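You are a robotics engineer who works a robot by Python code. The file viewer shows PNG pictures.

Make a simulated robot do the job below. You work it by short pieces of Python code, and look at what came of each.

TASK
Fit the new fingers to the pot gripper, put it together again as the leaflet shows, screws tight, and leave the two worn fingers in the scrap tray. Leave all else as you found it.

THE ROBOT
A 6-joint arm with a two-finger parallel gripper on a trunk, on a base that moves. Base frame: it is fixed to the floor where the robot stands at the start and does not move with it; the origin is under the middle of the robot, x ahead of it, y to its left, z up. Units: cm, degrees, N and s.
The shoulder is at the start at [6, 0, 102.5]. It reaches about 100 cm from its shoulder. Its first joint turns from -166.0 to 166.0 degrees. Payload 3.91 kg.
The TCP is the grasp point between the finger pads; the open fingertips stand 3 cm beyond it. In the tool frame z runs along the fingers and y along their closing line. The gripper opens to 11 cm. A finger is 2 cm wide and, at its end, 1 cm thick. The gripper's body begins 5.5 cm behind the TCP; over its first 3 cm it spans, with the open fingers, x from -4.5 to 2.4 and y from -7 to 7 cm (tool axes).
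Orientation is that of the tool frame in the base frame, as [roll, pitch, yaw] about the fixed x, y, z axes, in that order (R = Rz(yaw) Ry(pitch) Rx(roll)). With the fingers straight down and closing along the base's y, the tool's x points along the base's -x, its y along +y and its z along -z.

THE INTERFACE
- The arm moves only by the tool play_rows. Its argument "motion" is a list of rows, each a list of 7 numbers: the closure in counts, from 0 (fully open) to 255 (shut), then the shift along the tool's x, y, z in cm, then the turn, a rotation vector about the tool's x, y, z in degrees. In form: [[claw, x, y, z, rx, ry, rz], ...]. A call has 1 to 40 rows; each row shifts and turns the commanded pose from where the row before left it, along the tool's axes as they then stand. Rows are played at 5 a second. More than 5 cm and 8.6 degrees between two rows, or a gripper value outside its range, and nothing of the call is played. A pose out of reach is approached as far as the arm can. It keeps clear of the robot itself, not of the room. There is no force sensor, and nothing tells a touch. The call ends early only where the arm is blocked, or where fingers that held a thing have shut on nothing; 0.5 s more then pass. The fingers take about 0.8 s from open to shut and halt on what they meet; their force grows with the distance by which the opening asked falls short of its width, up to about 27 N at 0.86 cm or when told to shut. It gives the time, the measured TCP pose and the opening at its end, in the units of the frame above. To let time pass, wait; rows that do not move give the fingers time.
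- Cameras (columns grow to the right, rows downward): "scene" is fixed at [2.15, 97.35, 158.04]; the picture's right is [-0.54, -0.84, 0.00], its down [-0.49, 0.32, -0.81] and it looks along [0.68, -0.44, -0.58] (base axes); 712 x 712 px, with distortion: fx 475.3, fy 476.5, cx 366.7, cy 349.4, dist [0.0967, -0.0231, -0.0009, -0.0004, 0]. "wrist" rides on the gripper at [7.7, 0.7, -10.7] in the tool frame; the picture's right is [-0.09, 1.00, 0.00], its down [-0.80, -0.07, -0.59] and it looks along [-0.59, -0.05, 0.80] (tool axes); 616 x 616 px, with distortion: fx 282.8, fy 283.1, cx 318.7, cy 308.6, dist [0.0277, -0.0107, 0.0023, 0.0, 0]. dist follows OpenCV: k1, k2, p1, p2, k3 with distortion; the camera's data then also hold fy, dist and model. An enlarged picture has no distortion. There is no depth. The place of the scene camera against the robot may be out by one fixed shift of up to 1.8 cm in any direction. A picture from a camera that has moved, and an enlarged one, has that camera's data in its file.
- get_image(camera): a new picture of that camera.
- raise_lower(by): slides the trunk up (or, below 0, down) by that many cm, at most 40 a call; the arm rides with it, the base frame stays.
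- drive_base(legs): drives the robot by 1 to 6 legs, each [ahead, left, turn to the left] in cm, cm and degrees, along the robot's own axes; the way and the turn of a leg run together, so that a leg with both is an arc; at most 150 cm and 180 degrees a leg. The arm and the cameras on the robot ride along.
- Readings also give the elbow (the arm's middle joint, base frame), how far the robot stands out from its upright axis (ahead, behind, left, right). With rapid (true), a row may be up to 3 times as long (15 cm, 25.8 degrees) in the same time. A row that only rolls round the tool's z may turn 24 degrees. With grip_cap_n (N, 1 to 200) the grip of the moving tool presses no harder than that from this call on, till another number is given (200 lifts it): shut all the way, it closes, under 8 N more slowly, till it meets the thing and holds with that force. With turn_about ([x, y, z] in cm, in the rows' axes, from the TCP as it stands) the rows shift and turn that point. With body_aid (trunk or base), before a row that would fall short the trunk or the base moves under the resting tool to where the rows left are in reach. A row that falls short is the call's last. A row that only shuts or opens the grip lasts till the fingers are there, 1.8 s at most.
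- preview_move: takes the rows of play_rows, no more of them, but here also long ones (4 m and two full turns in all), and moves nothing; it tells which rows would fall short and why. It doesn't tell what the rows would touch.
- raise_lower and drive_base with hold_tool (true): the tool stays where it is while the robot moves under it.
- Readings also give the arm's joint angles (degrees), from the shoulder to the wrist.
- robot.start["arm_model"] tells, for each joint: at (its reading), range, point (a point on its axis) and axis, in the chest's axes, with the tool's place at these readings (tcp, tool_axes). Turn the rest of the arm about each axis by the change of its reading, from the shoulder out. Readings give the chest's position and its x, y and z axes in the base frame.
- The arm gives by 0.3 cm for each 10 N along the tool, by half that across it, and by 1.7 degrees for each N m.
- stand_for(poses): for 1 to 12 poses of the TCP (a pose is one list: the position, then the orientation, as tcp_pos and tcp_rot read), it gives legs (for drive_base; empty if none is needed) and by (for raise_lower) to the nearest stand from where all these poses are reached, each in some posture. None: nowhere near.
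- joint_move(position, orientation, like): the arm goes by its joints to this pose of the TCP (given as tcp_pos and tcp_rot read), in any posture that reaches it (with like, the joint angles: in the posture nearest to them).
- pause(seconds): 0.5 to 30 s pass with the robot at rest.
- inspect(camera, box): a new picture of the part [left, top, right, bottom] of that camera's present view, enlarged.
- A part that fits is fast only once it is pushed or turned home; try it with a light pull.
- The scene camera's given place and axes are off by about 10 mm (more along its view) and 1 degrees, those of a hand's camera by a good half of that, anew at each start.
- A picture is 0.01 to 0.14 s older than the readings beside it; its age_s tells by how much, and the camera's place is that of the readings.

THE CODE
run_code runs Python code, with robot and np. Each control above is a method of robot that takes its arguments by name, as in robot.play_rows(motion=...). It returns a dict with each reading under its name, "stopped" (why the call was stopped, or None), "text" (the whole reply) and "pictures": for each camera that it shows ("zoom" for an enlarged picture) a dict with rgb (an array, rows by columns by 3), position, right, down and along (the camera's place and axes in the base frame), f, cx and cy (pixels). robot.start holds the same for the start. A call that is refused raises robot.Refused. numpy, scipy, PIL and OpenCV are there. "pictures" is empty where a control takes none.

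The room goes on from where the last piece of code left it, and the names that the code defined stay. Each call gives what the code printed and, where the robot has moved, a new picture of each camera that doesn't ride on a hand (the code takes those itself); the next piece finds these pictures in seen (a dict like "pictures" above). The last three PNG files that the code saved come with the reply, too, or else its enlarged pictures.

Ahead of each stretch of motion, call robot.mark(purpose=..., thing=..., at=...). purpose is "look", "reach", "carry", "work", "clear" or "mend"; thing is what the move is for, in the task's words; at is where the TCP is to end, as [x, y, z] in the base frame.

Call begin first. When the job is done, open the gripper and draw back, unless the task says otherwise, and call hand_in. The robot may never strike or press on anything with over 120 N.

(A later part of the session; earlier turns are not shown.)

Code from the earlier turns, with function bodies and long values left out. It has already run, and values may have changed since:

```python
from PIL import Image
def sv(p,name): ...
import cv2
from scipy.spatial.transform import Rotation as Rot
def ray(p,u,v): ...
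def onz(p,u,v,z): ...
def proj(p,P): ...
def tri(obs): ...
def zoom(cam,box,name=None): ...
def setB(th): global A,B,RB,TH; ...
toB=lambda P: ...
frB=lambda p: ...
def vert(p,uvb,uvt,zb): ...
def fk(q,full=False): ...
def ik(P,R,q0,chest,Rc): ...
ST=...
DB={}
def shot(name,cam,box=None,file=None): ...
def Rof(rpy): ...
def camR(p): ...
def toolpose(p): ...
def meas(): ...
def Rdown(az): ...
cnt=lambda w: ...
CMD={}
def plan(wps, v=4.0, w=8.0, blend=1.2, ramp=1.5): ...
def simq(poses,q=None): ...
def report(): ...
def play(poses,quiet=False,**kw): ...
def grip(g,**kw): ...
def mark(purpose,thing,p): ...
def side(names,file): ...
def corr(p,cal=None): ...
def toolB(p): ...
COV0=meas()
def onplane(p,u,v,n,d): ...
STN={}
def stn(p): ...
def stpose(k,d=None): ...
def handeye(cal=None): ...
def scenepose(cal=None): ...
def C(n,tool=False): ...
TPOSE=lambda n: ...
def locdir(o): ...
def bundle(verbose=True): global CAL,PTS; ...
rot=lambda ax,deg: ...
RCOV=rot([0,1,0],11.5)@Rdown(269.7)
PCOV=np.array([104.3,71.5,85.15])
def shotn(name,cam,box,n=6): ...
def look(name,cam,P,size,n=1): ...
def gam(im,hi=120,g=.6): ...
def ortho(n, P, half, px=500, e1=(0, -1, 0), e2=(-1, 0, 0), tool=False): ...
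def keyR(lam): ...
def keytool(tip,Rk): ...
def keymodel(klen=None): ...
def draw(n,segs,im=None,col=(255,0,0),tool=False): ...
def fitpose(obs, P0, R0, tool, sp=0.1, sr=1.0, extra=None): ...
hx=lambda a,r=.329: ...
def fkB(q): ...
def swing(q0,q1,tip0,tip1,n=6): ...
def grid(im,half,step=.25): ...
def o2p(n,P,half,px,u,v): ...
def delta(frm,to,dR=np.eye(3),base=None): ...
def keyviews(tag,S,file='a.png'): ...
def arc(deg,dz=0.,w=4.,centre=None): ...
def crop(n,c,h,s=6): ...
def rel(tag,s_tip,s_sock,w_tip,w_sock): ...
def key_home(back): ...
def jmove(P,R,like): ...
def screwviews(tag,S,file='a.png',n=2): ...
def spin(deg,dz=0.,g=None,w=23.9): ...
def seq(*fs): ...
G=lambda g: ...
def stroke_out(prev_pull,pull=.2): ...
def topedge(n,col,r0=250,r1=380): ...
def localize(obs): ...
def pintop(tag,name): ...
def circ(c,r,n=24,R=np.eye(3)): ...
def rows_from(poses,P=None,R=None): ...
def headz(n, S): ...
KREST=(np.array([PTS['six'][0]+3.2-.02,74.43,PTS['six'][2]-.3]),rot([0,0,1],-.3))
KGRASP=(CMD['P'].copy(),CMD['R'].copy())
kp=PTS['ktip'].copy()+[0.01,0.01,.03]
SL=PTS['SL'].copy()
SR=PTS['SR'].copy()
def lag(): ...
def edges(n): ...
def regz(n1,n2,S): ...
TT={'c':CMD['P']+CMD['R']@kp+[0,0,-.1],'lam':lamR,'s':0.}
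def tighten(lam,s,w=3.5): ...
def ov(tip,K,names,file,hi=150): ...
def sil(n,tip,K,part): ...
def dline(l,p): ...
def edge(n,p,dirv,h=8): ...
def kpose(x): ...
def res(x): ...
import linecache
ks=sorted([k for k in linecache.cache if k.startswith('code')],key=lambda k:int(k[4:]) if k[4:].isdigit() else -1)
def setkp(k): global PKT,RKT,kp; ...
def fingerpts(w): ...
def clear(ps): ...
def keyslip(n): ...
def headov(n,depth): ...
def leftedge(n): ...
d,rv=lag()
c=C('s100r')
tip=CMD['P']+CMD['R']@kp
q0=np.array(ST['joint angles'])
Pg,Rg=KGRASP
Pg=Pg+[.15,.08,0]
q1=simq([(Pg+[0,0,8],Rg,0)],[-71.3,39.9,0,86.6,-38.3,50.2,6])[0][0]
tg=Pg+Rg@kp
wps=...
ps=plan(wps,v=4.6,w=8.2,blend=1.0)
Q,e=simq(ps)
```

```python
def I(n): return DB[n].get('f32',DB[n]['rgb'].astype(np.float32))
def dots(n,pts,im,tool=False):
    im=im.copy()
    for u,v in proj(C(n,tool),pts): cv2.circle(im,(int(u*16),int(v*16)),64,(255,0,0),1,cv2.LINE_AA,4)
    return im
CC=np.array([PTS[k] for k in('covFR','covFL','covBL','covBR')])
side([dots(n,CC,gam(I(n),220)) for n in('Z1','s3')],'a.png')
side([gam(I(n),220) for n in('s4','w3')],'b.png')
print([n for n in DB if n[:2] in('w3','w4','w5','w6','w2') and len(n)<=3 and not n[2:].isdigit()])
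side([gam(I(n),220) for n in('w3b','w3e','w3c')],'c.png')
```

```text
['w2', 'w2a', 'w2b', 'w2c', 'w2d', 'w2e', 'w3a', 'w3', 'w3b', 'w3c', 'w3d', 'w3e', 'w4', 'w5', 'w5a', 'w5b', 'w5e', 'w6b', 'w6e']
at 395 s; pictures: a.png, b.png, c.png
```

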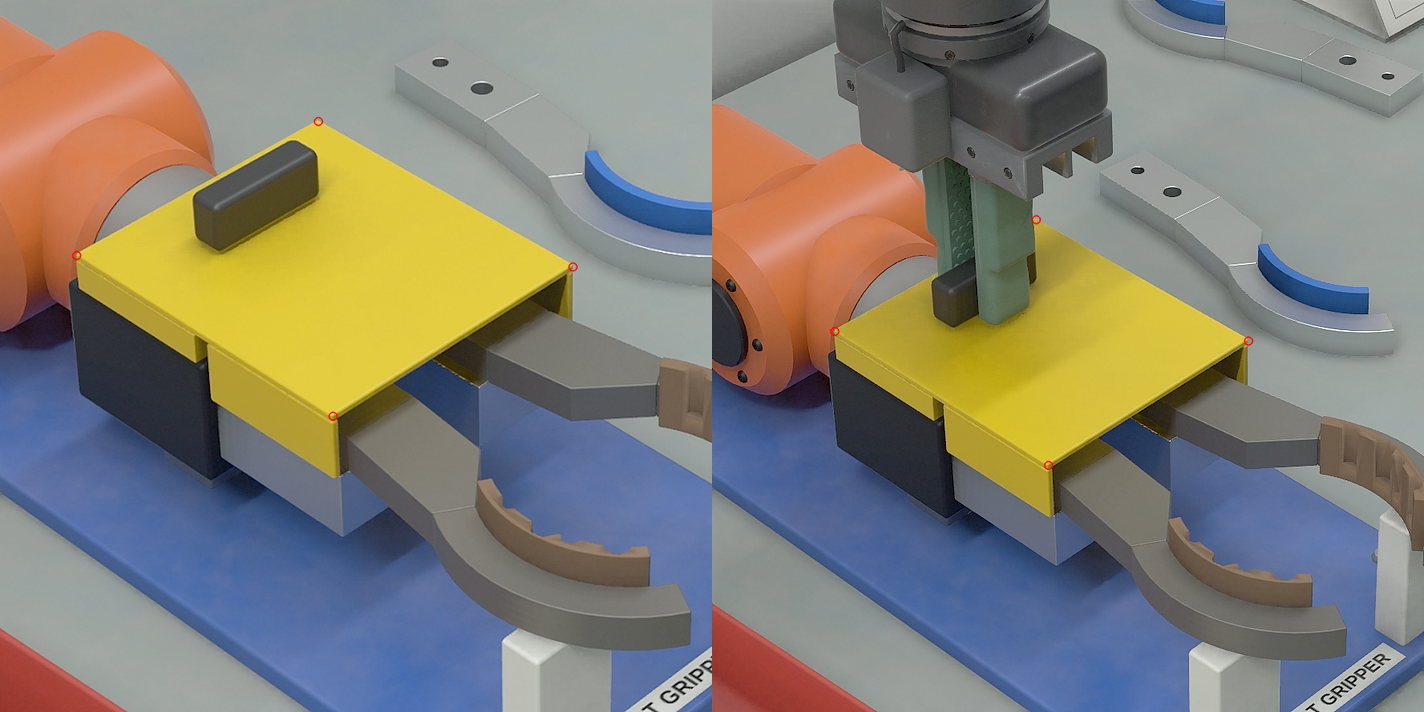

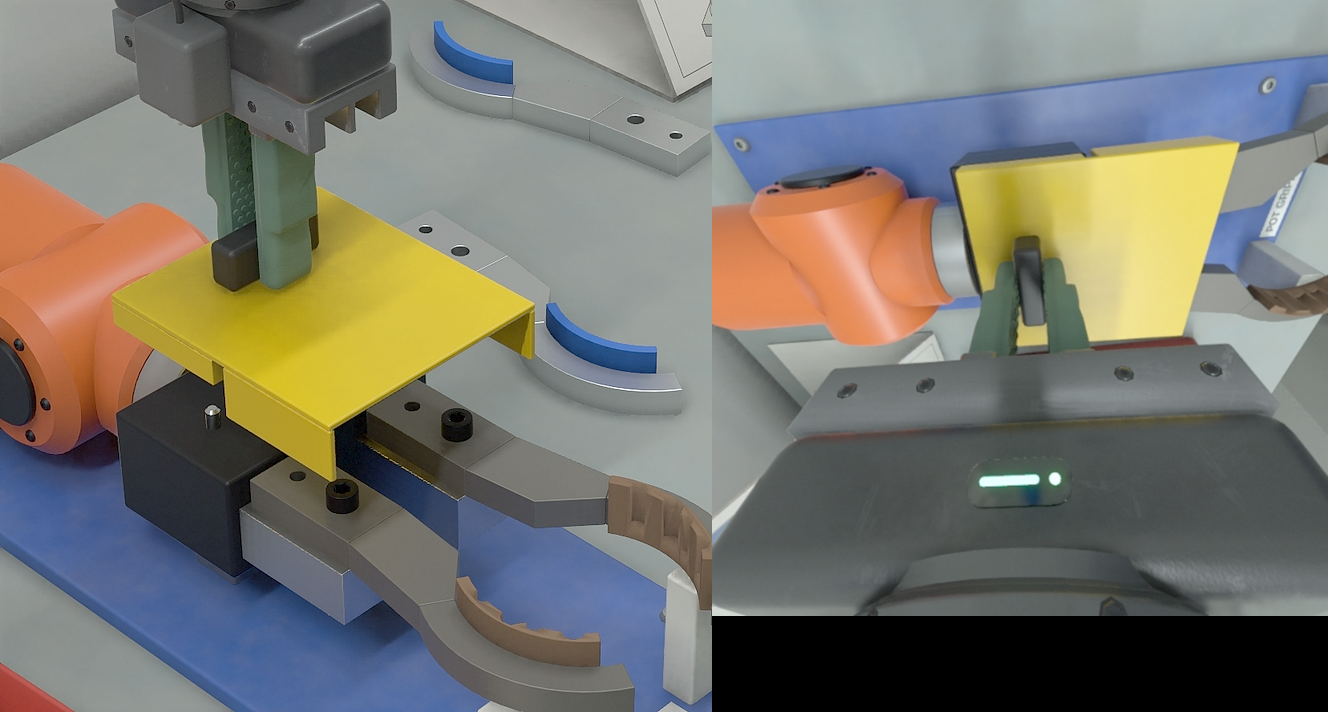

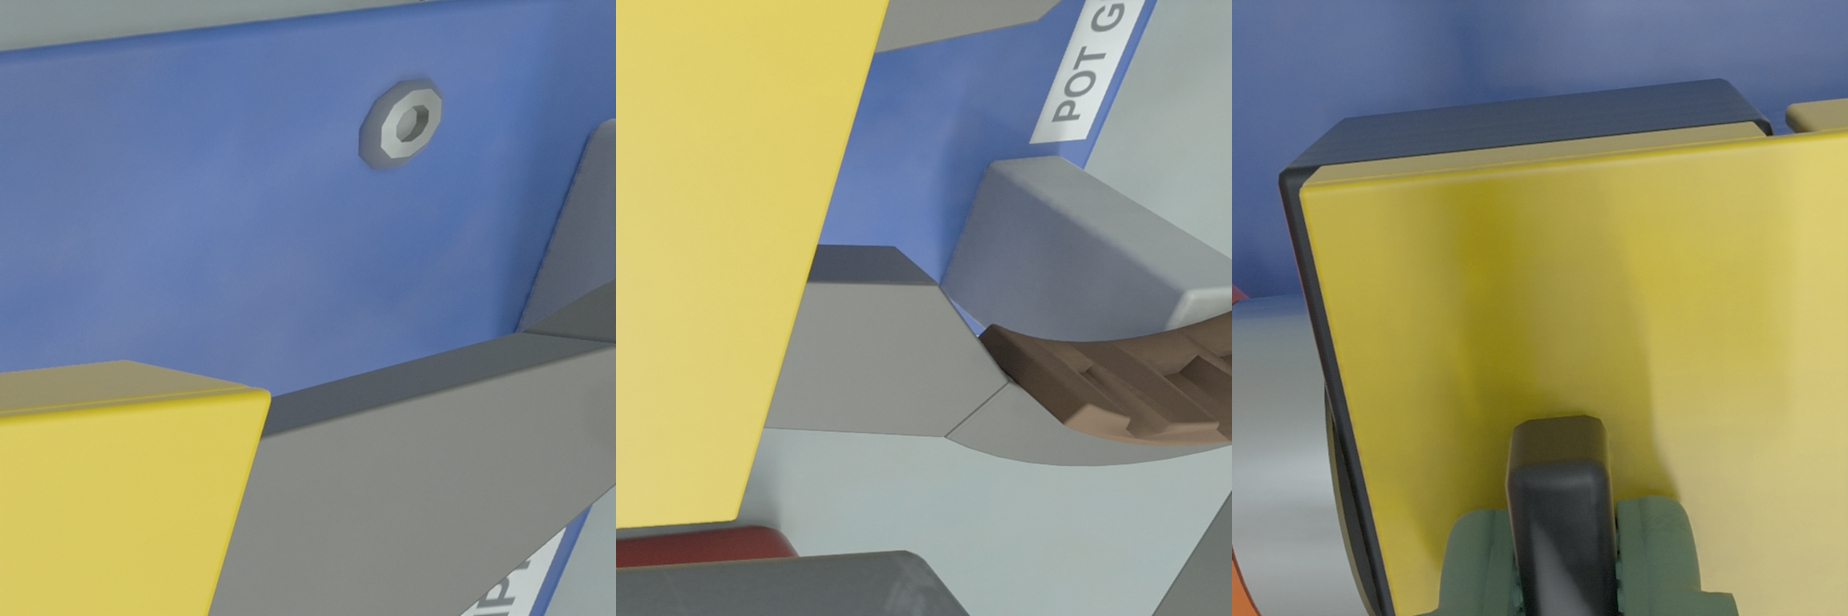

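```python
Pc0,Rc0=TPOSE('w3b');print(Pc0,Rot.from_matrix(Rc0@Rdown(269.7).T).as_rotvec(degrees=True))
CM={k:Rc0.T@(PTS['cov'+k]-Pc0) for k in('FR','FL','BL','BR')};print(CM)
for n,k in(('w3b','FR'),('w3e','FL'),('w3c','BR')): print(n,proj(C(n,True),CM[k]))
Pp,Rp=fitpose([('s113',CM['FR'],(633,314)),('s113',CM['FL'],(261,546)),('s113',CM['BL'],(64,358)),('s113',CM['BR'],(420,151))],*TPOSE('w5'),False,sp=.2,sr=3)
print(Pp,TPOSE('w5')[0],Rot.from_matrix(Rp@Rdown(269.7).T).as_rotvec(degrees=True))
CP=np.array([Pp+Rp@CM[k] for k in CM])
side([dots(n,CP,gam(I(n),220)) for n in('w6b','w6e')]+[gam(I('w5b'),220)],'a.png')
```

```text
[99.126 31.792 92.994] [-0.001  0.11   0.028]
{'FR': array([5.591, 9.574, 3.1  ]), 'FL': array([-5.502,  9.577,  3.046]), 'BL': array([-5.542, -2.955,  3.056]), 'BR': array([ 5.613, -2.959,  3.048])}
w3b [[271.232 395.446]]
w3e [[120.572 520.169]]
w3c [[ 68.354 189.82 ]]
fit [-0.001 -0.112 -0.172  0.434 -0.606  0.246] res [ 0.1 -0.8  0.1  0.7 -0.8 -0.4  0.7  0.4]
[104.241  71.336  84.944] [104.243  71.448  85.116] [ 0.383 10.672  0.247]
at 395 s; pictures: a.png
```

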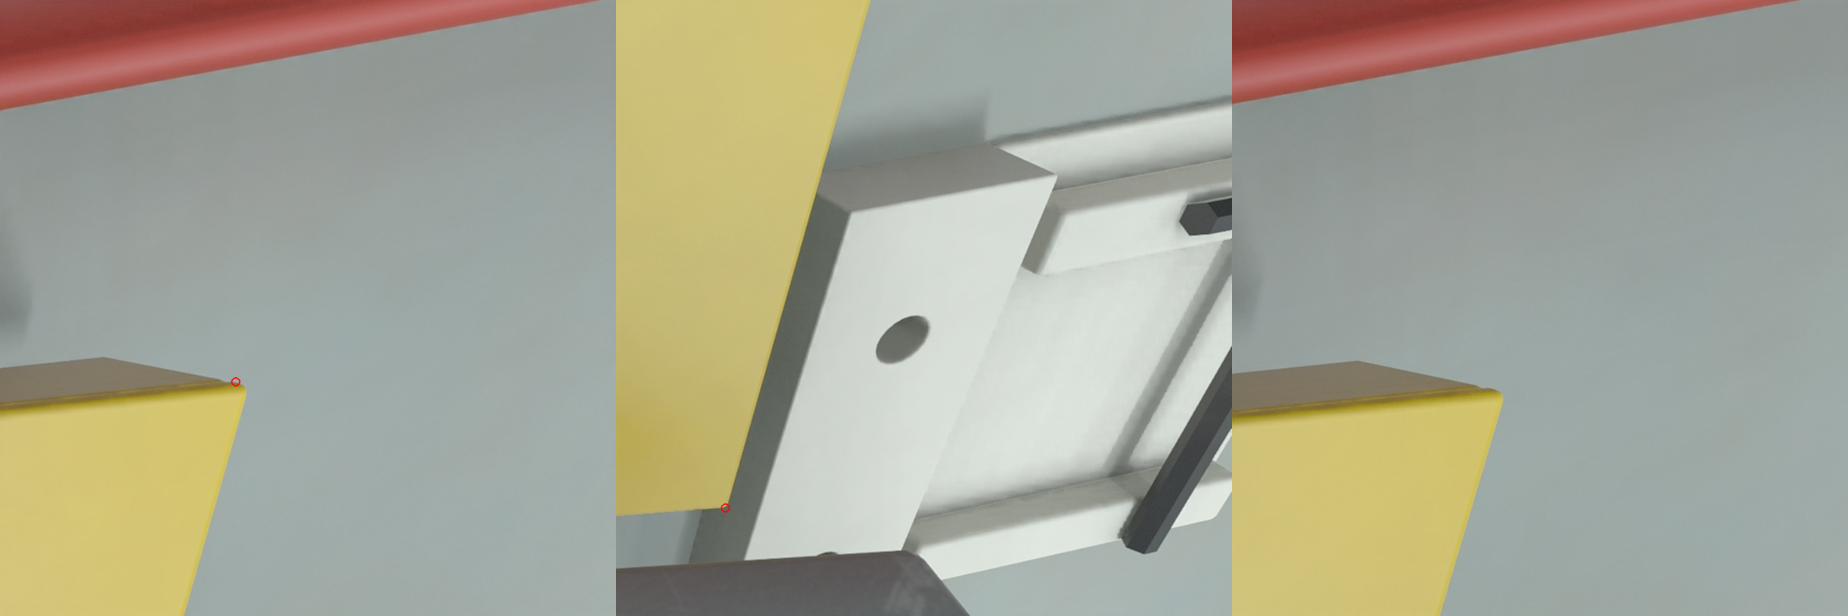

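```python
Pp,Rp=fitpose([('s113',CM['FR'],(633,314)),('s113',CM['FL'],(261,546)),('s113',CM['BL'],(64,358)),('s113',CM['BR'],(420,151)),('w6b',CM['FR'],(246,392)),('w6e',CM['FL'],(110,508))],*TPOSE('w5'),False,sp=.2,sr=3)
print(Pp,Rot.from_matrix(Rp@Rdown(269.7).T).as_rotvec(degrees=True))
Pk0=CMD['P']-[0,0,.28];Rk0=CMD['R']
play(plan([(Pk0,None,None,.3)],ramp=.8))
mark('clear','hex key',Pk0-2.5*Rk0[:,2])
play([(Pk0-.08*Rk0[:,1],Rk0,cnt(1.25))])
shotn('w114','wrist',[200,90,440,330],2);side([gam(I(n),230) for n in('w112','w114')],'a.png')
Rp=rot([0,1,0],10.9)@Rdown(269.7)
def tocover():
    return plan([(CMD['P']-1.6*Rk0[:,2],None,None,1.2),(CMD['P']-3.5*Rk0[:,2]+[1.5,0,2.5],None,cnt(1.6),3),(Pp-6.5*Rp[:,2]+[-3,1,0],Rp,cnt(3.0)),(Pp-2.4*Rp[:,2],None,None,2.2)],v=4.4,blend=.9)
ps=tocover();Q,e=simq(ps);print(len(ps),e,np.abs(np.diff(Q,axis=0)).max(0));print(np.array([np.r_[p+r@[0,0,3],g] for p,r,g in ps]).round(1))
```

```text
fit [-0.05  -0.062 -0.128 -0.03  -0.631  0.081] res [-1.4 -0.3 -1.8  3.1 -0.8  0.4  0.7 -0.4  0.1 -2.2 -0.3  2. ]
[104.193  71.386  84.988] [-0.063 10.647  0.037]
t 395.6 P [79.578 81.118 83.672] dev [-0.048  0.051  0.079] rot dev [ 0.128 -0.152  0.106] w 0.54 q [-72.0, 58.3, 0.0, 82.0, -47.7, 40.1, 19.9] stopped None
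t 396.4 P [79.784 81.162 83.692] dev [0.089 0.096 0.059] rot dev [ 0.086 -0.114  0.279] w 1.17 q [-71.9, 58.3, 0.0, 81.9, -47.7, 40.3, 19.7] stopped None
12 3.8120070337756826e-11 [ 5.858  5.096  0.    10.941 12.196 11.197 15.416]
[[ 81.   81.1  81.4 226. ]
 [ 80.7  81.1  82.7 226. ]
 [ 81.   81.   84.9 220.7]
 [ 83.1  80.2  86.5 214.9]
 [ 86.6  78.7  86.9 209.2]
 [ 90.3  77.2  87.2 203.4]
 [ 94.   75.6  87.6 197.6]
 [ 97.8  74.1  87.9 191.8]
 [100.9  72.8  87.9 186.1]
 [102.8  72.   86.7 185.5]
 [103.7  71.5  85.  185.5]
 [104.1  71.4  84.4 185.5]]
at 396 s; pictures: scene, a.png
```

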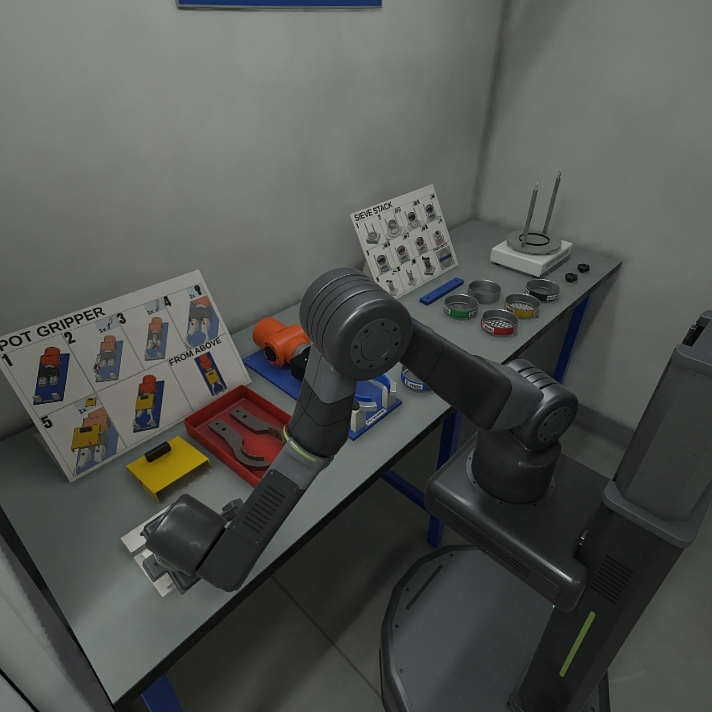

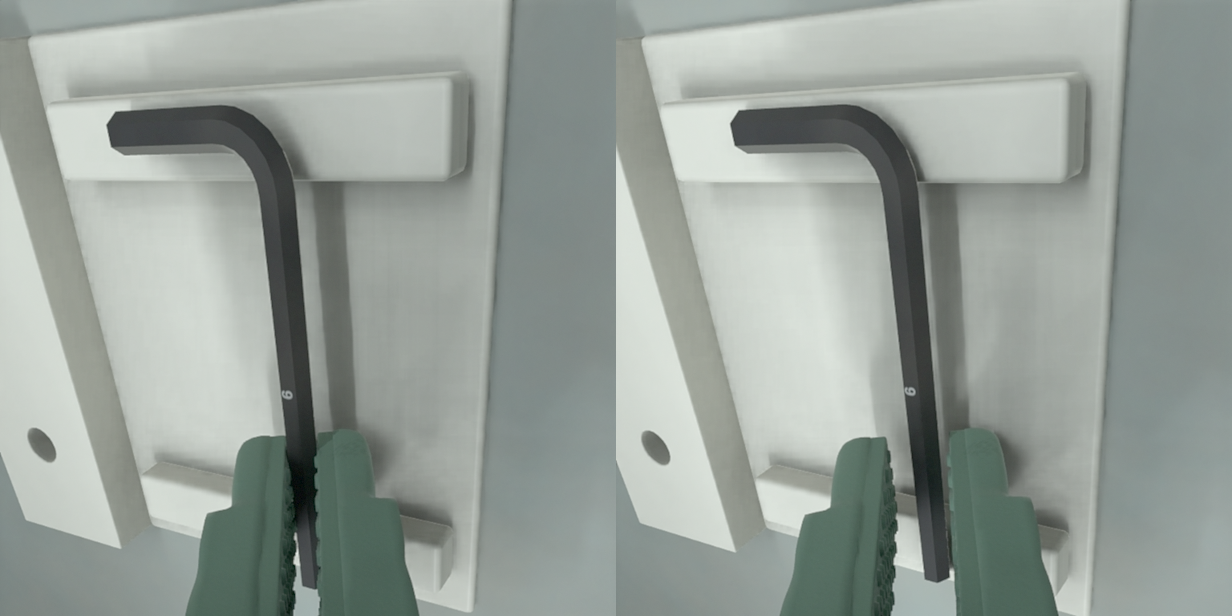

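```python
Rp=rot([0,1,0],10.7)@Rdown(269.7)
ps=plan([(CMD['P']-1.6*Rk0[:,2]+.08*Rk0[:,1],None,None,1.0),(CMD['P']-3.5*Rk0[:,2]+[1.5,0,2.5],None,cnt(1.6),3),(Pp-6.5*Rp[:,2]+[-3,1,0],Rp,cnt(3.0)),(Pp-2.4*Rp[:,2],None,None,2.2)],v=3.6,blend=.9)
ps=[(p,r,cnt(1.25) if i<3 else cnt(3.0)) for i,(p,r,g) in enumerate(ps)]
mark('reach','cover of the pot gripper',Pp)
play(ps)
CP={k:Pp+Rp@CM[k] for k in CM}
for k in('FR','FL','BR'): look('w115'+k,'wrist',CP[k],104,2)
side([dots('w115'+k,[CP[k]],gam(I('w115'+k),220)) for k in('FR','FL','BR')],'a.png')
look('s115','scene',np.array([81,79,81.5]),100,2);shotn('w115','wrist',[225,150,415,340],2);side([gam(I(n),230) for n in('s115','w115')],'b.png')
```

```text
t 400.2 P [104.518  71.36   87.401] dev [-0.121 -0.026  0.055] rot dev [ 0.11  -0.007 -0.008] w 3.03 q [-40.2, 72.8, 0.0, 27.6, 7.0, 87.6, -50.0] stopped None
at 400 s; pictures: scene, a.png, b.png
```

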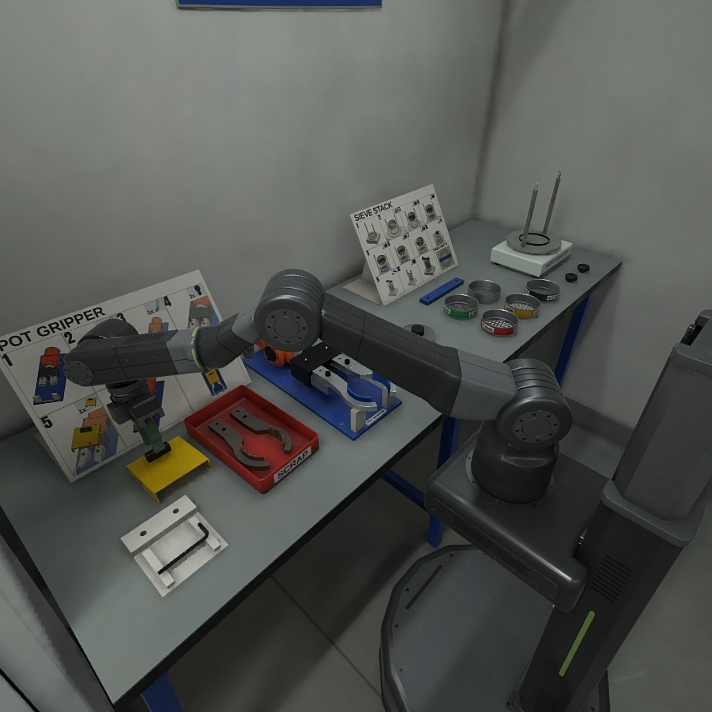

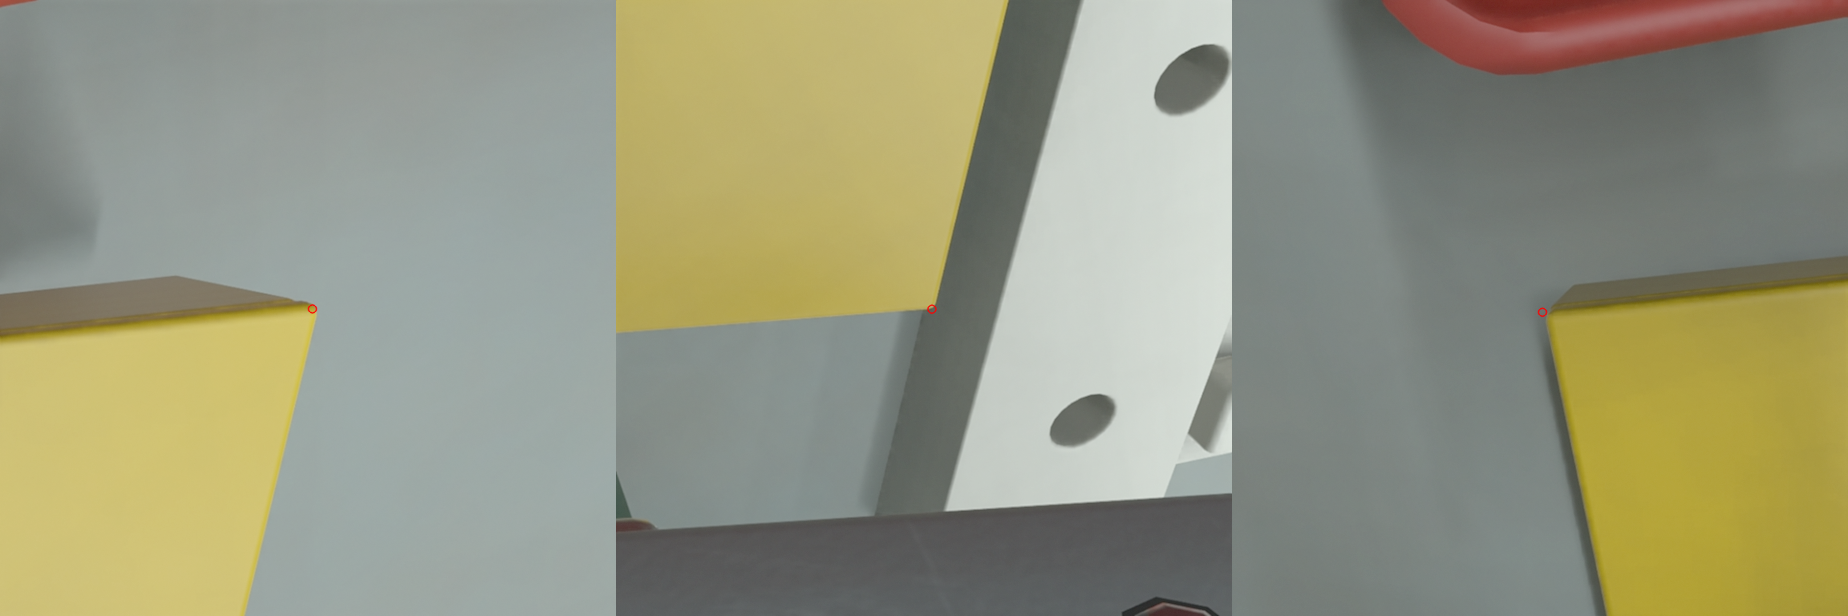

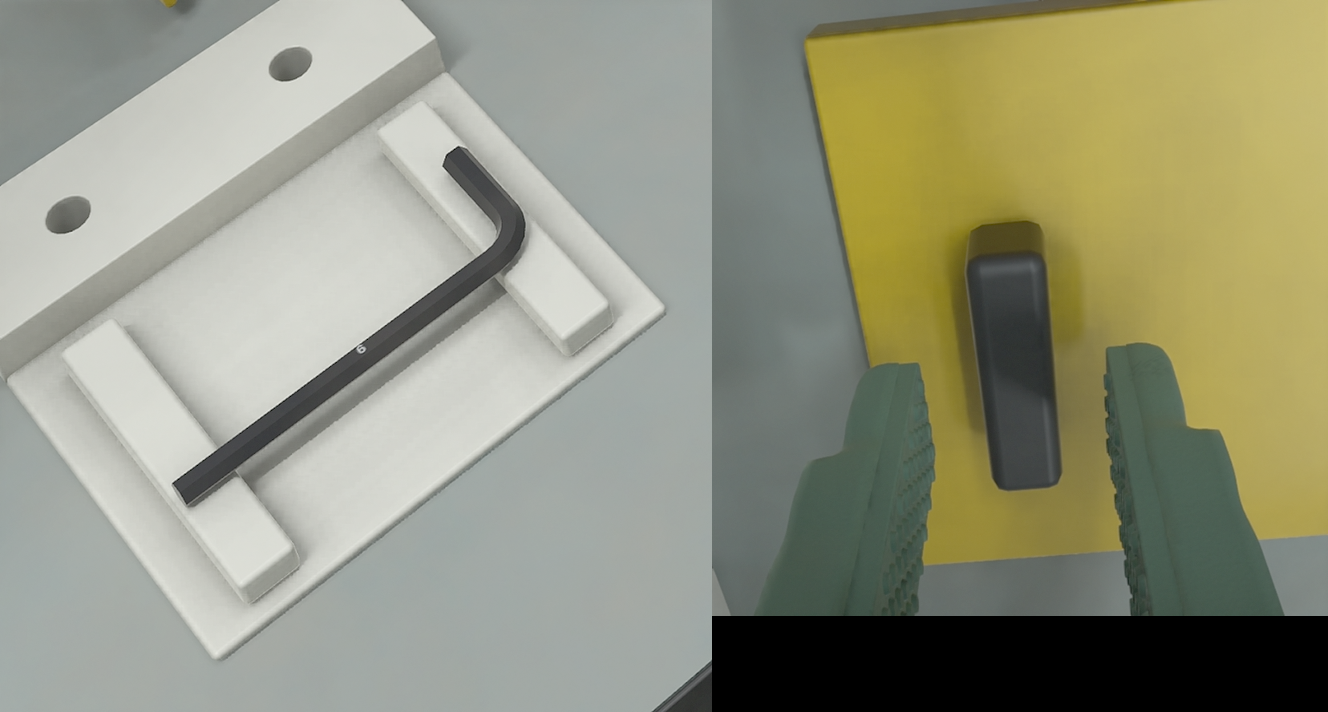

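```python
play(seq(lambda:plan([(Pp-.1*Rp[:,2]+[.02,0,0],Rp,None,1.0)]),G(255)))
def covviews(tag):
    shotn('w'+tag+'b','wrist',[470,60,600,190],2);shotn('w'+tag+'e','wrist',[440,200,600,360],2);shotn('w'+tag+'c','wrist',[225,120,395,290],2)
    side([dots('w'+tag+s,[CM[k]],gam(I('w'+tag+s),220),True) for s,k in(('b','FR'),('e','FL'),('c','BR'))],'a.png')
covviews('116')
```

```text
t 402.0 P [104.182  71.346  85.038] dev [-0.049 -0.04  -0.049] rot dev [ 0.009 -0.002 -0.042] w 1.37 q [-40.5, 73.9, 0.0, 29.2, 7.0, 85.0, -50.1] stopped None
at 402 s; pictures: scene, a.png
```

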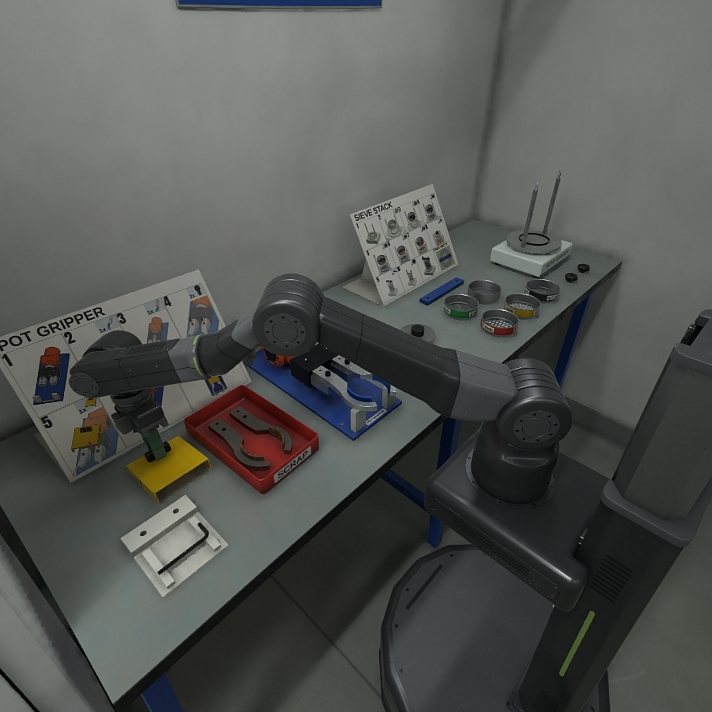

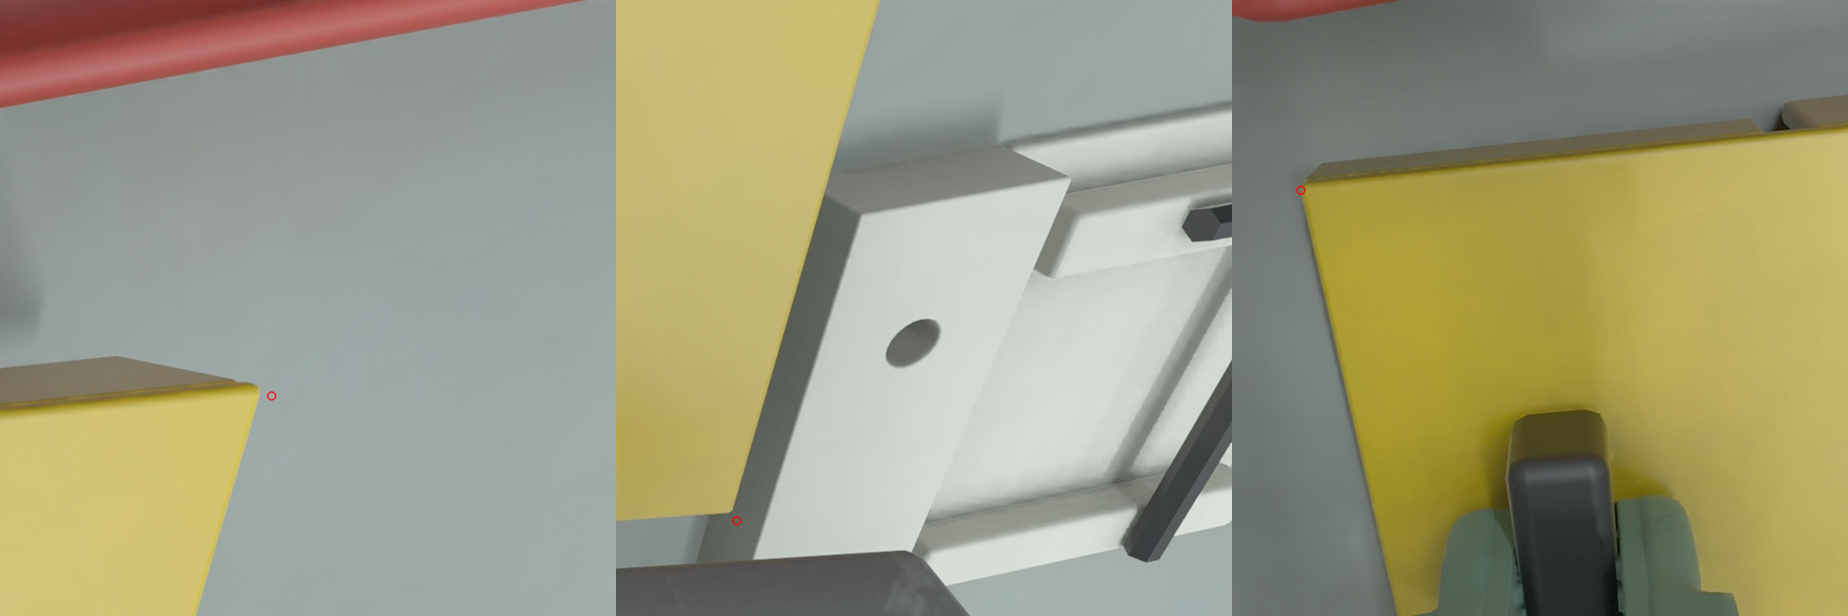

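```python
RC=Rdown(269.7)
mark('carry','cover of the pot gripper',Pc0+[0,0,.15])
ps=plan([(CMD['P']+[0,0,1.5],None,None,1.5),([104,71,92.5],None,None),([101,50,97.2],rot([0,1,0],4)@RC,None),(Pc0+[0,1.0,4.8],RC,None),(Pc0+[0,0,3.6],None,None,1.5),(Pc0+[0,0,2.3],None,None,1.0)],v=4.4,blend=1.0)
Q,e=simq(ps);print(len(ps),e,np.abs(np.diff(Q,axis=0)).max(0))
print(np.array([p+r@(CM['FR']+[0,-5.5,3.0]) for p,r,g in ps]).round(1))
play(ps)
covviews('117');look('s117','scene',np.array([96,32,90]),96,3);side([gam(I('s117'),200)],'b.png')
```

```text
16 1.1147424152133835e-11 [3.868 4.937 0.    8.41  0.953 4.232 3.711]
[[99.1 65.8 80.3]
 [99.  65.7 82.6]
 [98.8 64.9 85.5]
 [98.5 62.4 87.7]
 [98.1 58.6 88.6]
 [97.6 54.6 89.4]
 [97.2 50.6 90.2]
 [96.7 46.6 90.9]
 [96.3 42.5 91.4]
 [96.  38.4 91.5]
 [95.6 34.3 91.6]
 [95.3 30.3 91.6]
 [95.1 27.5 91.2]
 [95.  26.4 90.4]
 [95.  26.2 89.5]
 [95.  26.2 89.2]]
t 405.7 P [ 97.58   23.952 119.347] dev [-1.546 -7.84  24.053] rot dev [  7.653 169.108  55.411] w 1.36 q [-11.2, 38.6, 0.0, 83.4, -0.3, 57.9, -78.2] stopped None
at 406 s; pictures: scene, a.png, b.png
```

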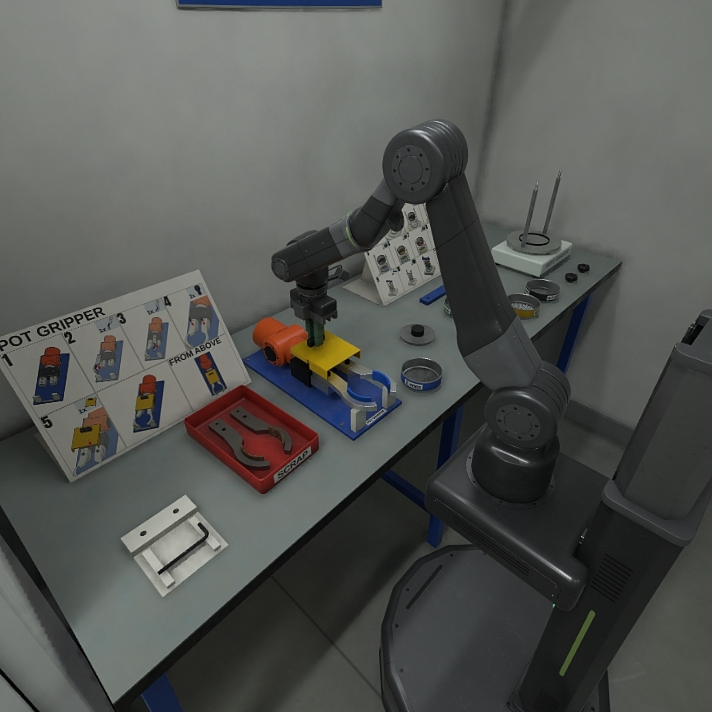

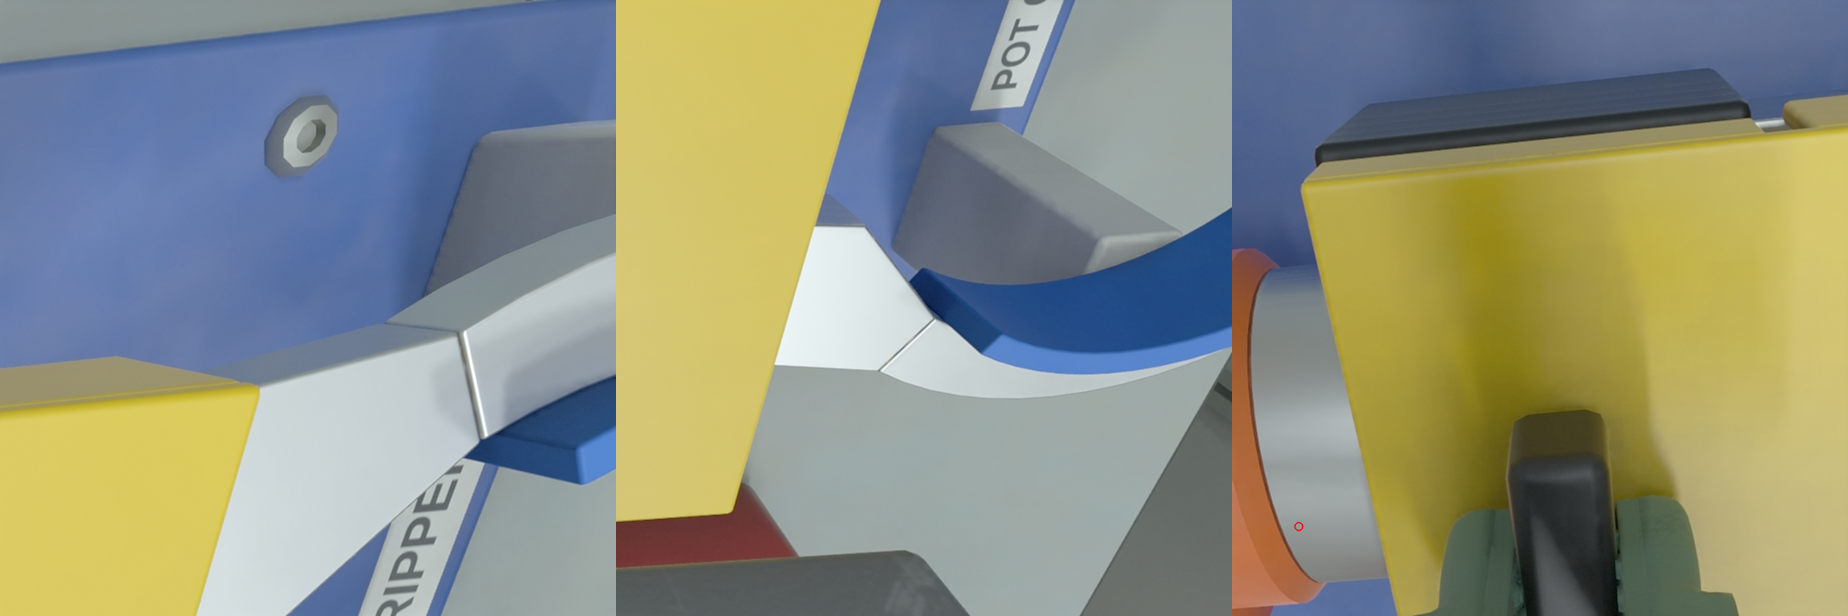

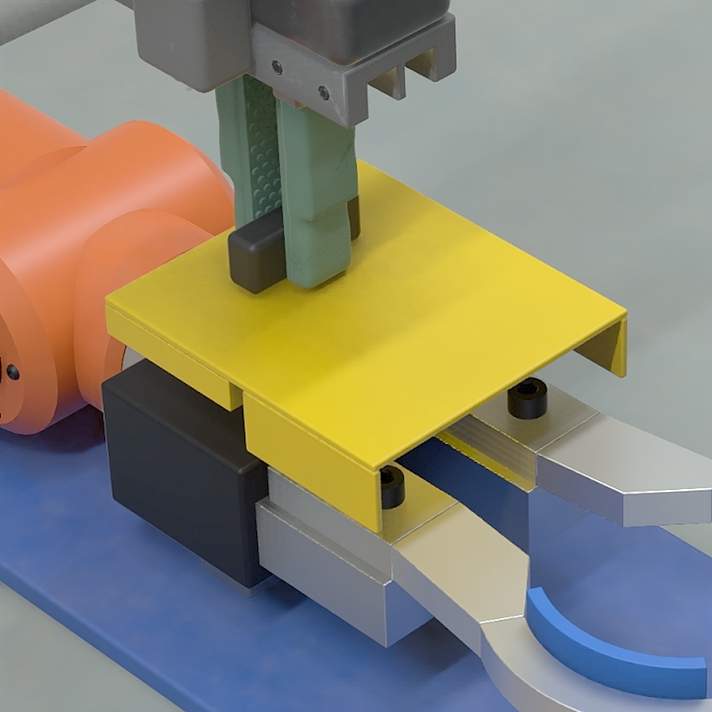

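```python
import re
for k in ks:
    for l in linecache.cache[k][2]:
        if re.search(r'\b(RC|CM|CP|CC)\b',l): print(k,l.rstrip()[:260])
print(toB(ST['tcp_pos']),CMD['P'])
```

```text
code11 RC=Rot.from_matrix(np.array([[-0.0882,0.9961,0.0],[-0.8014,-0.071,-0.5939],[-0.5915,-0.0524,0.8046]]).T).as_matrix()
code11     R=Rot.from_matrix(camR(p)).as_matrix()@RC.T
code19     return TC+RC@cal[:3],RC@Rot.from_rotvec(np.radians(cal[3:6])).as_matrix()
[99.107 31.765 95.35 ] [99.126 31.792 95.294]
at 406 s; pictures: none, as the robot has not moved
```

```python
RCV=Rdown(269.7)
RC=Rot.from_matrix(np.array([[-0.0882,0.9961,0.0],[-0.8014,-0.071,-0.5939],[-0.5915,-0.0524,0.8046]]).T).as_matrix()
k=stn(DB['w117b']);del STN[k]
for n in [n for n in DB if n[1:4]=='117']: del DB[n]
report();covviews('117');look('s117','scene',np.array([96,32,90]),96,3)
print(TPOSE('w117b')[0]);print({k:v.round(2) for k,v in PTS.items()})
for n in('w3b','w117b'): print(n,proj(C(n),PTS['bolt1']))
for n in('w3e','w117e'): print(n,proj(C(n),[PTS['lab1'],PTS['lab2']]))
```

```text
t 405.7 P [99.081 31.71  95.362] dev [-0.045 -0.082  0.068] rot dev [-0.158 -0.241  0.096] w 1.36 q [-11.2, 38.6, 0.0, 83.4, -0.3, 57.9, -78.2] stopped None
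[99.095 31.74  95.355]
{'covFR': array([89.52, 26.25, 89.91]), 'covFL': array([89.57, 37.34, 89.97]), 'covBL': array([102.1 ,  37.32,  89.93]), 'covBR': array([102.05,  26.16,  89.94]), 'f1h1': array([110.97,  11.27,  81.41]), 'f1h2': array([108.38,  11.47,  81.4 ]), 'f1c2': array([106.59,  13.08,  81.4 ]), 'f1c3': array([106.37,  10.16,  81.41]), 'f1k1': array([102.08,  14.15,  81.4 ]), 'f1tip': array([93.05, 12.68, 81.4 ]), 'f2h1': array([107.85,  -4.08,  81.4 ]), 'f2c1': array([106.54,  -2.71,  81.4 ]), 'oLk': array([85.24, 37.19, 88.36]), 'oRi': array([86.35, 29.66, 88.37]), 'bolt1': array([83.32, 24.62, 81.26]), 'bolt2': array([118.78,  24.46,  81.27]), 'oRk': array([85.18, 26.4 , 88.33]), 'oRk2': array([84.49, 27.56, 88.36]), 'oLk2': array([84.52, 36.06, 88.35]), 'lab1': array([78.8 , 35.1 , 81.05]), 'lab2': array([79.99, 35.11, 81.04]), 'holeR': array([89.5 , 75.77, 81.58]), 'blkFR': array([87.52, 72.81, 81.55]), 'blkBR': array([91.47, 72.78, 81.56]), 'six': array([80.61, 78.84, 81.82]), 'holeL': array([89.55, 81.77, 81.57]), 'blkFL': array([87.56, 84.75, 81.56]), 'blkFLb': array([87.57, 84.77, 80.22]), 'blkFRb': array([87.47, 72.81, 80.18]), 'SL': array([91.76, 34.99, 89.16]), 'SR': array([91.72, 28.58, 89.17]), 'pL': array([94.36, 34.98, 88.38]), 'pR': array([94.32, 28.56, 88.36]), 'oRc1': array([95.51, 30.04, 88.36]), 'oRc2': array([95.51, 27.07, 88.35]), 'oLc2': array([95.54, 33.47, 88.34]), 'pinL': array([99.16, 35.15, 89.39]), 'pinR': array([99.13, 28.34, 89.39]), 'SL2': array([91.76, 34.99, 89.2 ]), 'dowR': array([94.32, 28.58, 87.86]), 'f2h2': array([110.44,  -3.84,  81.4 ]), 'thL': array([91.75, 34.98, 87.  ]), 'dowL': array([94.35, 34.97, 87.89]), 'jawL1': array([89.9 , 36.85, 86.98]), 'jawL2': array([89.86, 33.12, 86.98]), 'bolt3': array([83.38, 39.01,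 81.32]), 'cFR': array([5.59, 9.53, 3.03]), 'cFL': array([-5.49,  9.61,  3.06]), 'ktip': array([ 6.57, -2.77,  4.17]), 'thR': array([91.73, 28.59, 87.  ])}
w3b [[412.428 123.693]]
w117b [[309.109 136.065]]
w3e [[469.993 139.124]
 [413.659 144.077]]
w117e [[406.314 105.693]
 [353.977 110.337]]
at 406 s; pictures: a.png
```

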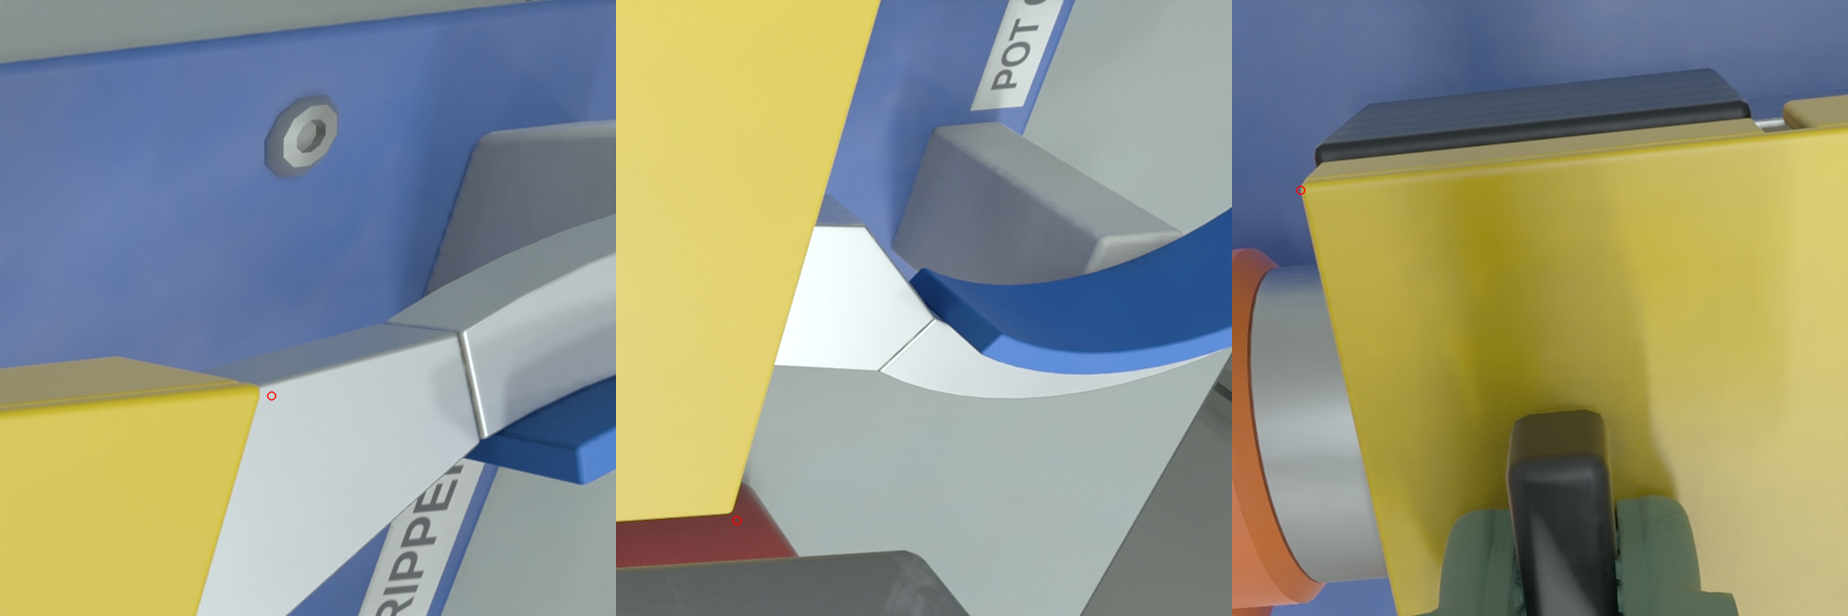

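```python
def ymask(n):
    im=I(n);s=(im[...,0]-im[...,2])/(im[...,0]+im[...,2]+20);return np.clip((s-.04)/.12,0,1).astype(np.float32)
def tmatch(a,b,p,h=22,r=25,guess=None):
    x,y=int(round(p[0])),int(round(p[1]));t=a[y-h:y+h+1,x-h:x+h+1];gx,gy=(x,y) if guess is None else (int(round(guess[0])),int(round(guess[1])))
    mm=cv2.matchTemplate(b[gy-h-r:gy+h+r+1,gx-h-r:gx+h+r+1],t,cv2.TM_CCOEFF_NORMED);j,i=np.unravel_index(mm.argmax(),mm.shape)
    f=lambda l,c,rr:.5*(l-rr)/(l-2*c+rr)
    return np.array([p[0]-x+gx+i-r+f(*mm[j,i-1:i+2]),p[1]-y+gy+j-r+f(*mm[j-1:j+2,i])])
def covfit(tag):
    obs=[]
    for s,k in(('b','FR'),('e','FL'),('c','BR')):
        p=proj(C('w3'+s,True),CM[k])[0];q=tmatch(ymask('w3'+s),ymask('w'+tag+s),p);print(k,q-p);obs.append(('w'+tag+s,CM[k],q))
    hp=onz(C('w3c',True),327,470,1.25);q=tmatch(I('w3c')[...,0],I('w'+tag+'c')[...,0],(327,445),h=48,r=15)+[0,25];print('handle',q-(327,470));obs.append(('w'+tag+'c',hp,q))
    t,r=fitpose(obs,np.zeros(3),np.eye(3),True,sp=.2,sr=.5,extra=lambda P,R:np.array([(P+R@[0,0,2.2])[1]/.01]))
    lo=[]
    for s,X in(('b',onz(C('w3b'),412,123,81.26)),('e',onz(C('w3e'),470,139,81.05)),('e',onz(C('w3e'),414,143,81.05)),('c',onz(C('w3c'),492,80,83.0))):
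        p=proj(C('w3'+s),X)[0];g=proj(C('w'+tag+s),X)[0];q=tmatch(I('w3'+s).mean(2),I('w'+tag+s).mean(2),p,h=14 if s!='b' else 20,r=12,guess=g);print(q-g)
        if s!='c': lo.append(('w'+tag+s,X,*q))
    lo+=[('s'+tag,)*0] [:0]
    localize(lo);P,R=TPOSE('w'+tag+'b');Pn,Rn=P+R@t,R@r
    so=[]
    for k in CM:
        p=proj(C('Z1'),PTS['cov'+k])[0];g=proj(C('s'+tag),Pn+Rn@CM[k])[0];so.append(g)
    for k in('pinL','pinR'): print(k,Pn+Rn@Rc0.T@(PTS[k]-[0,0,1]-Pc0)-(PTS[k]-[0,0,1]))
    print('rot',Rot.from_matrix(Rn@Rc0.T).as_rotvec(degrees=True))
    ims=[[cv2.getRectSubPix(gam(I(n),220),(41,41),tuple(map(float,proj(C(n),PP+RR@CM[k])[0]))) for k in('FR','FL','BL')] for n,PP,RR in(('Z1',Pc0,Rc0),('s'+tag,Pn,Rn))]
    def cross(im):
        im=cv2.resize(im,None,fx=8,fy=8,interpolation=cv2.INTER_CUBIC);cv2.circle(im,(164,164),4,(255,0,0),1);return im
    Image.fromarray(np.vstack([np.hstack([cross(i) for i in row]) for row in ims])).save('c.png')
    return Pn,Rn
Pn,Rn=covfit('117')
```

```text
FR [-11.52   -5.448]
Traceback (most recent call last):
  File "code141", line 30, in <module>
    Pn,Rn=covfit('117')
          ~~~~~~^^^^^^^
  File "code141", line 11, in covfit
    p=proj(C('w3'+s,True),CM[k])[0];q=tmatch(ymask('w3'+s),ymask('w'+tag+s),p);print(k,q-p);obs.append(('w'+tag+s,CM[k],q))
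                                      ~~~~~~^^^^^^^^^^^^^^^^^^^^^^^^^^^^^^^^^^
  File "code141", line 7, in tmatch
    return np.array([p[0]-x+gx+i-r+f(*mm[j,i-1:i+2]),p[1]-y+gy+j-r+f(*mm[j-1:j+2,i])])
                                                                   ~^^^^^^^^^^^^^^^^
TypeError: tmatch.<locals>.<lambda>() missing 3 required positional arguments: 'l', 'c', and 'rr'
at 406 s; pictures: none, as the robot has not moved
```

```python
def ymask(n):
    im=I(n);s=(im[...,1]-im[...,2])/(im[...,1]+im[...,2]+20);return np.clip((s-.04)/.12,0,1).astype(np.float32)
Pn,Rn=covfit('117')
```

```text
FR [-11.49   -5.529]
FL [-2.903 -6.703]
BR [ 3.135 -3.396]
handle [-0.029 -5.372]
fit [ 0.015  0.005  0.16   0.04  -0.153 -0.089] res [ 0.2  0.4  0.1 -0.1 -0.8  0.4  0.1 -0.9  0.3]
[ 3.134 -1.091]
[0.76  0.697]
[0.583 0.432]
[ 0.747 -0.861]
station [ 0.003  0.015 -0.037  0.024 -0.004  0.048] res [-0.7  0.3  0.5 -0.4  0.6 -0.1] true-cmd [-0.028 -0.037  0.025]
pinL [-0.008 -0.053  2.164]
pinR [ 0.003 -0.053  2.165]
rot [-0.006 -0.37   0.088]
at 406 s; pictures: c.png
```

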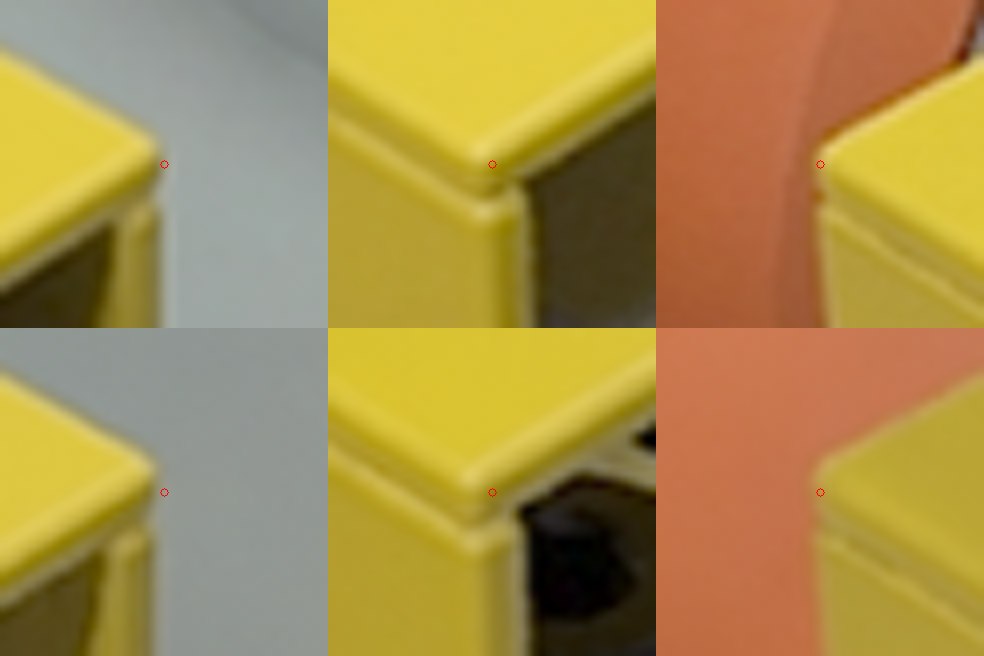

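```python
pm=(PTS['pinL']+PTS['pinR'])/2+[0,0,1.16]
P1,R1=delta(pm,pm+[0,.03,-.9],rot([0,1,0],.3))
PSEAT=P1-[0,0,1.265]
play(plan([(P1,R1,None,.6),(PSEAT+[0,0,.35],None,None,.3)],blend=.6))
covviews('118');look('s118','scene',np.array([96,32,90]),96,3);side([gam(I('s118'),200)],'b.png')
Pn,Rn=covfit('118')
```

```text
t 407.2 P [99.121 31.746 93.633] dev [-0.03  -0.076  0.154] rot dev [ 0.187 -0.093 -0.034] w 1.36 q [-11.0, 40.3, 0.0, 83.8, 0.3, 56.0, -78.7] stopped None
FR [-10.935  -4.989]
FL [-4.198 -6.154]
BR [ 1.827 -4.546]
handle [-0.087 -5.338]
fit [ 0.032  0.008  0.12   0.253 -0.15   0.033] res [ 0.2  0.4  0.3 -0.3 -0.5  0.4  0.3 -0.8 -0.2]
[8.294 1.634]
[4.081 3.249]
[4.361 3.039]
[2.32  1.462]
station [ 0.041 -0.017 -0.089  0.008 -0.032  0.046] res [-0.4  0.3  0.5 -0.5 -0.  -0.3] true-cmd [ 0.001 -0.066  0.085]
pinL [ 0.035 -0.039  0.472]
pinR [ 0.031 -0.038  0.43 ]
rot [ 0.353 -0.193 -0.029]
at 407 s; pictures: scene, a.png, b.png, c.png
```

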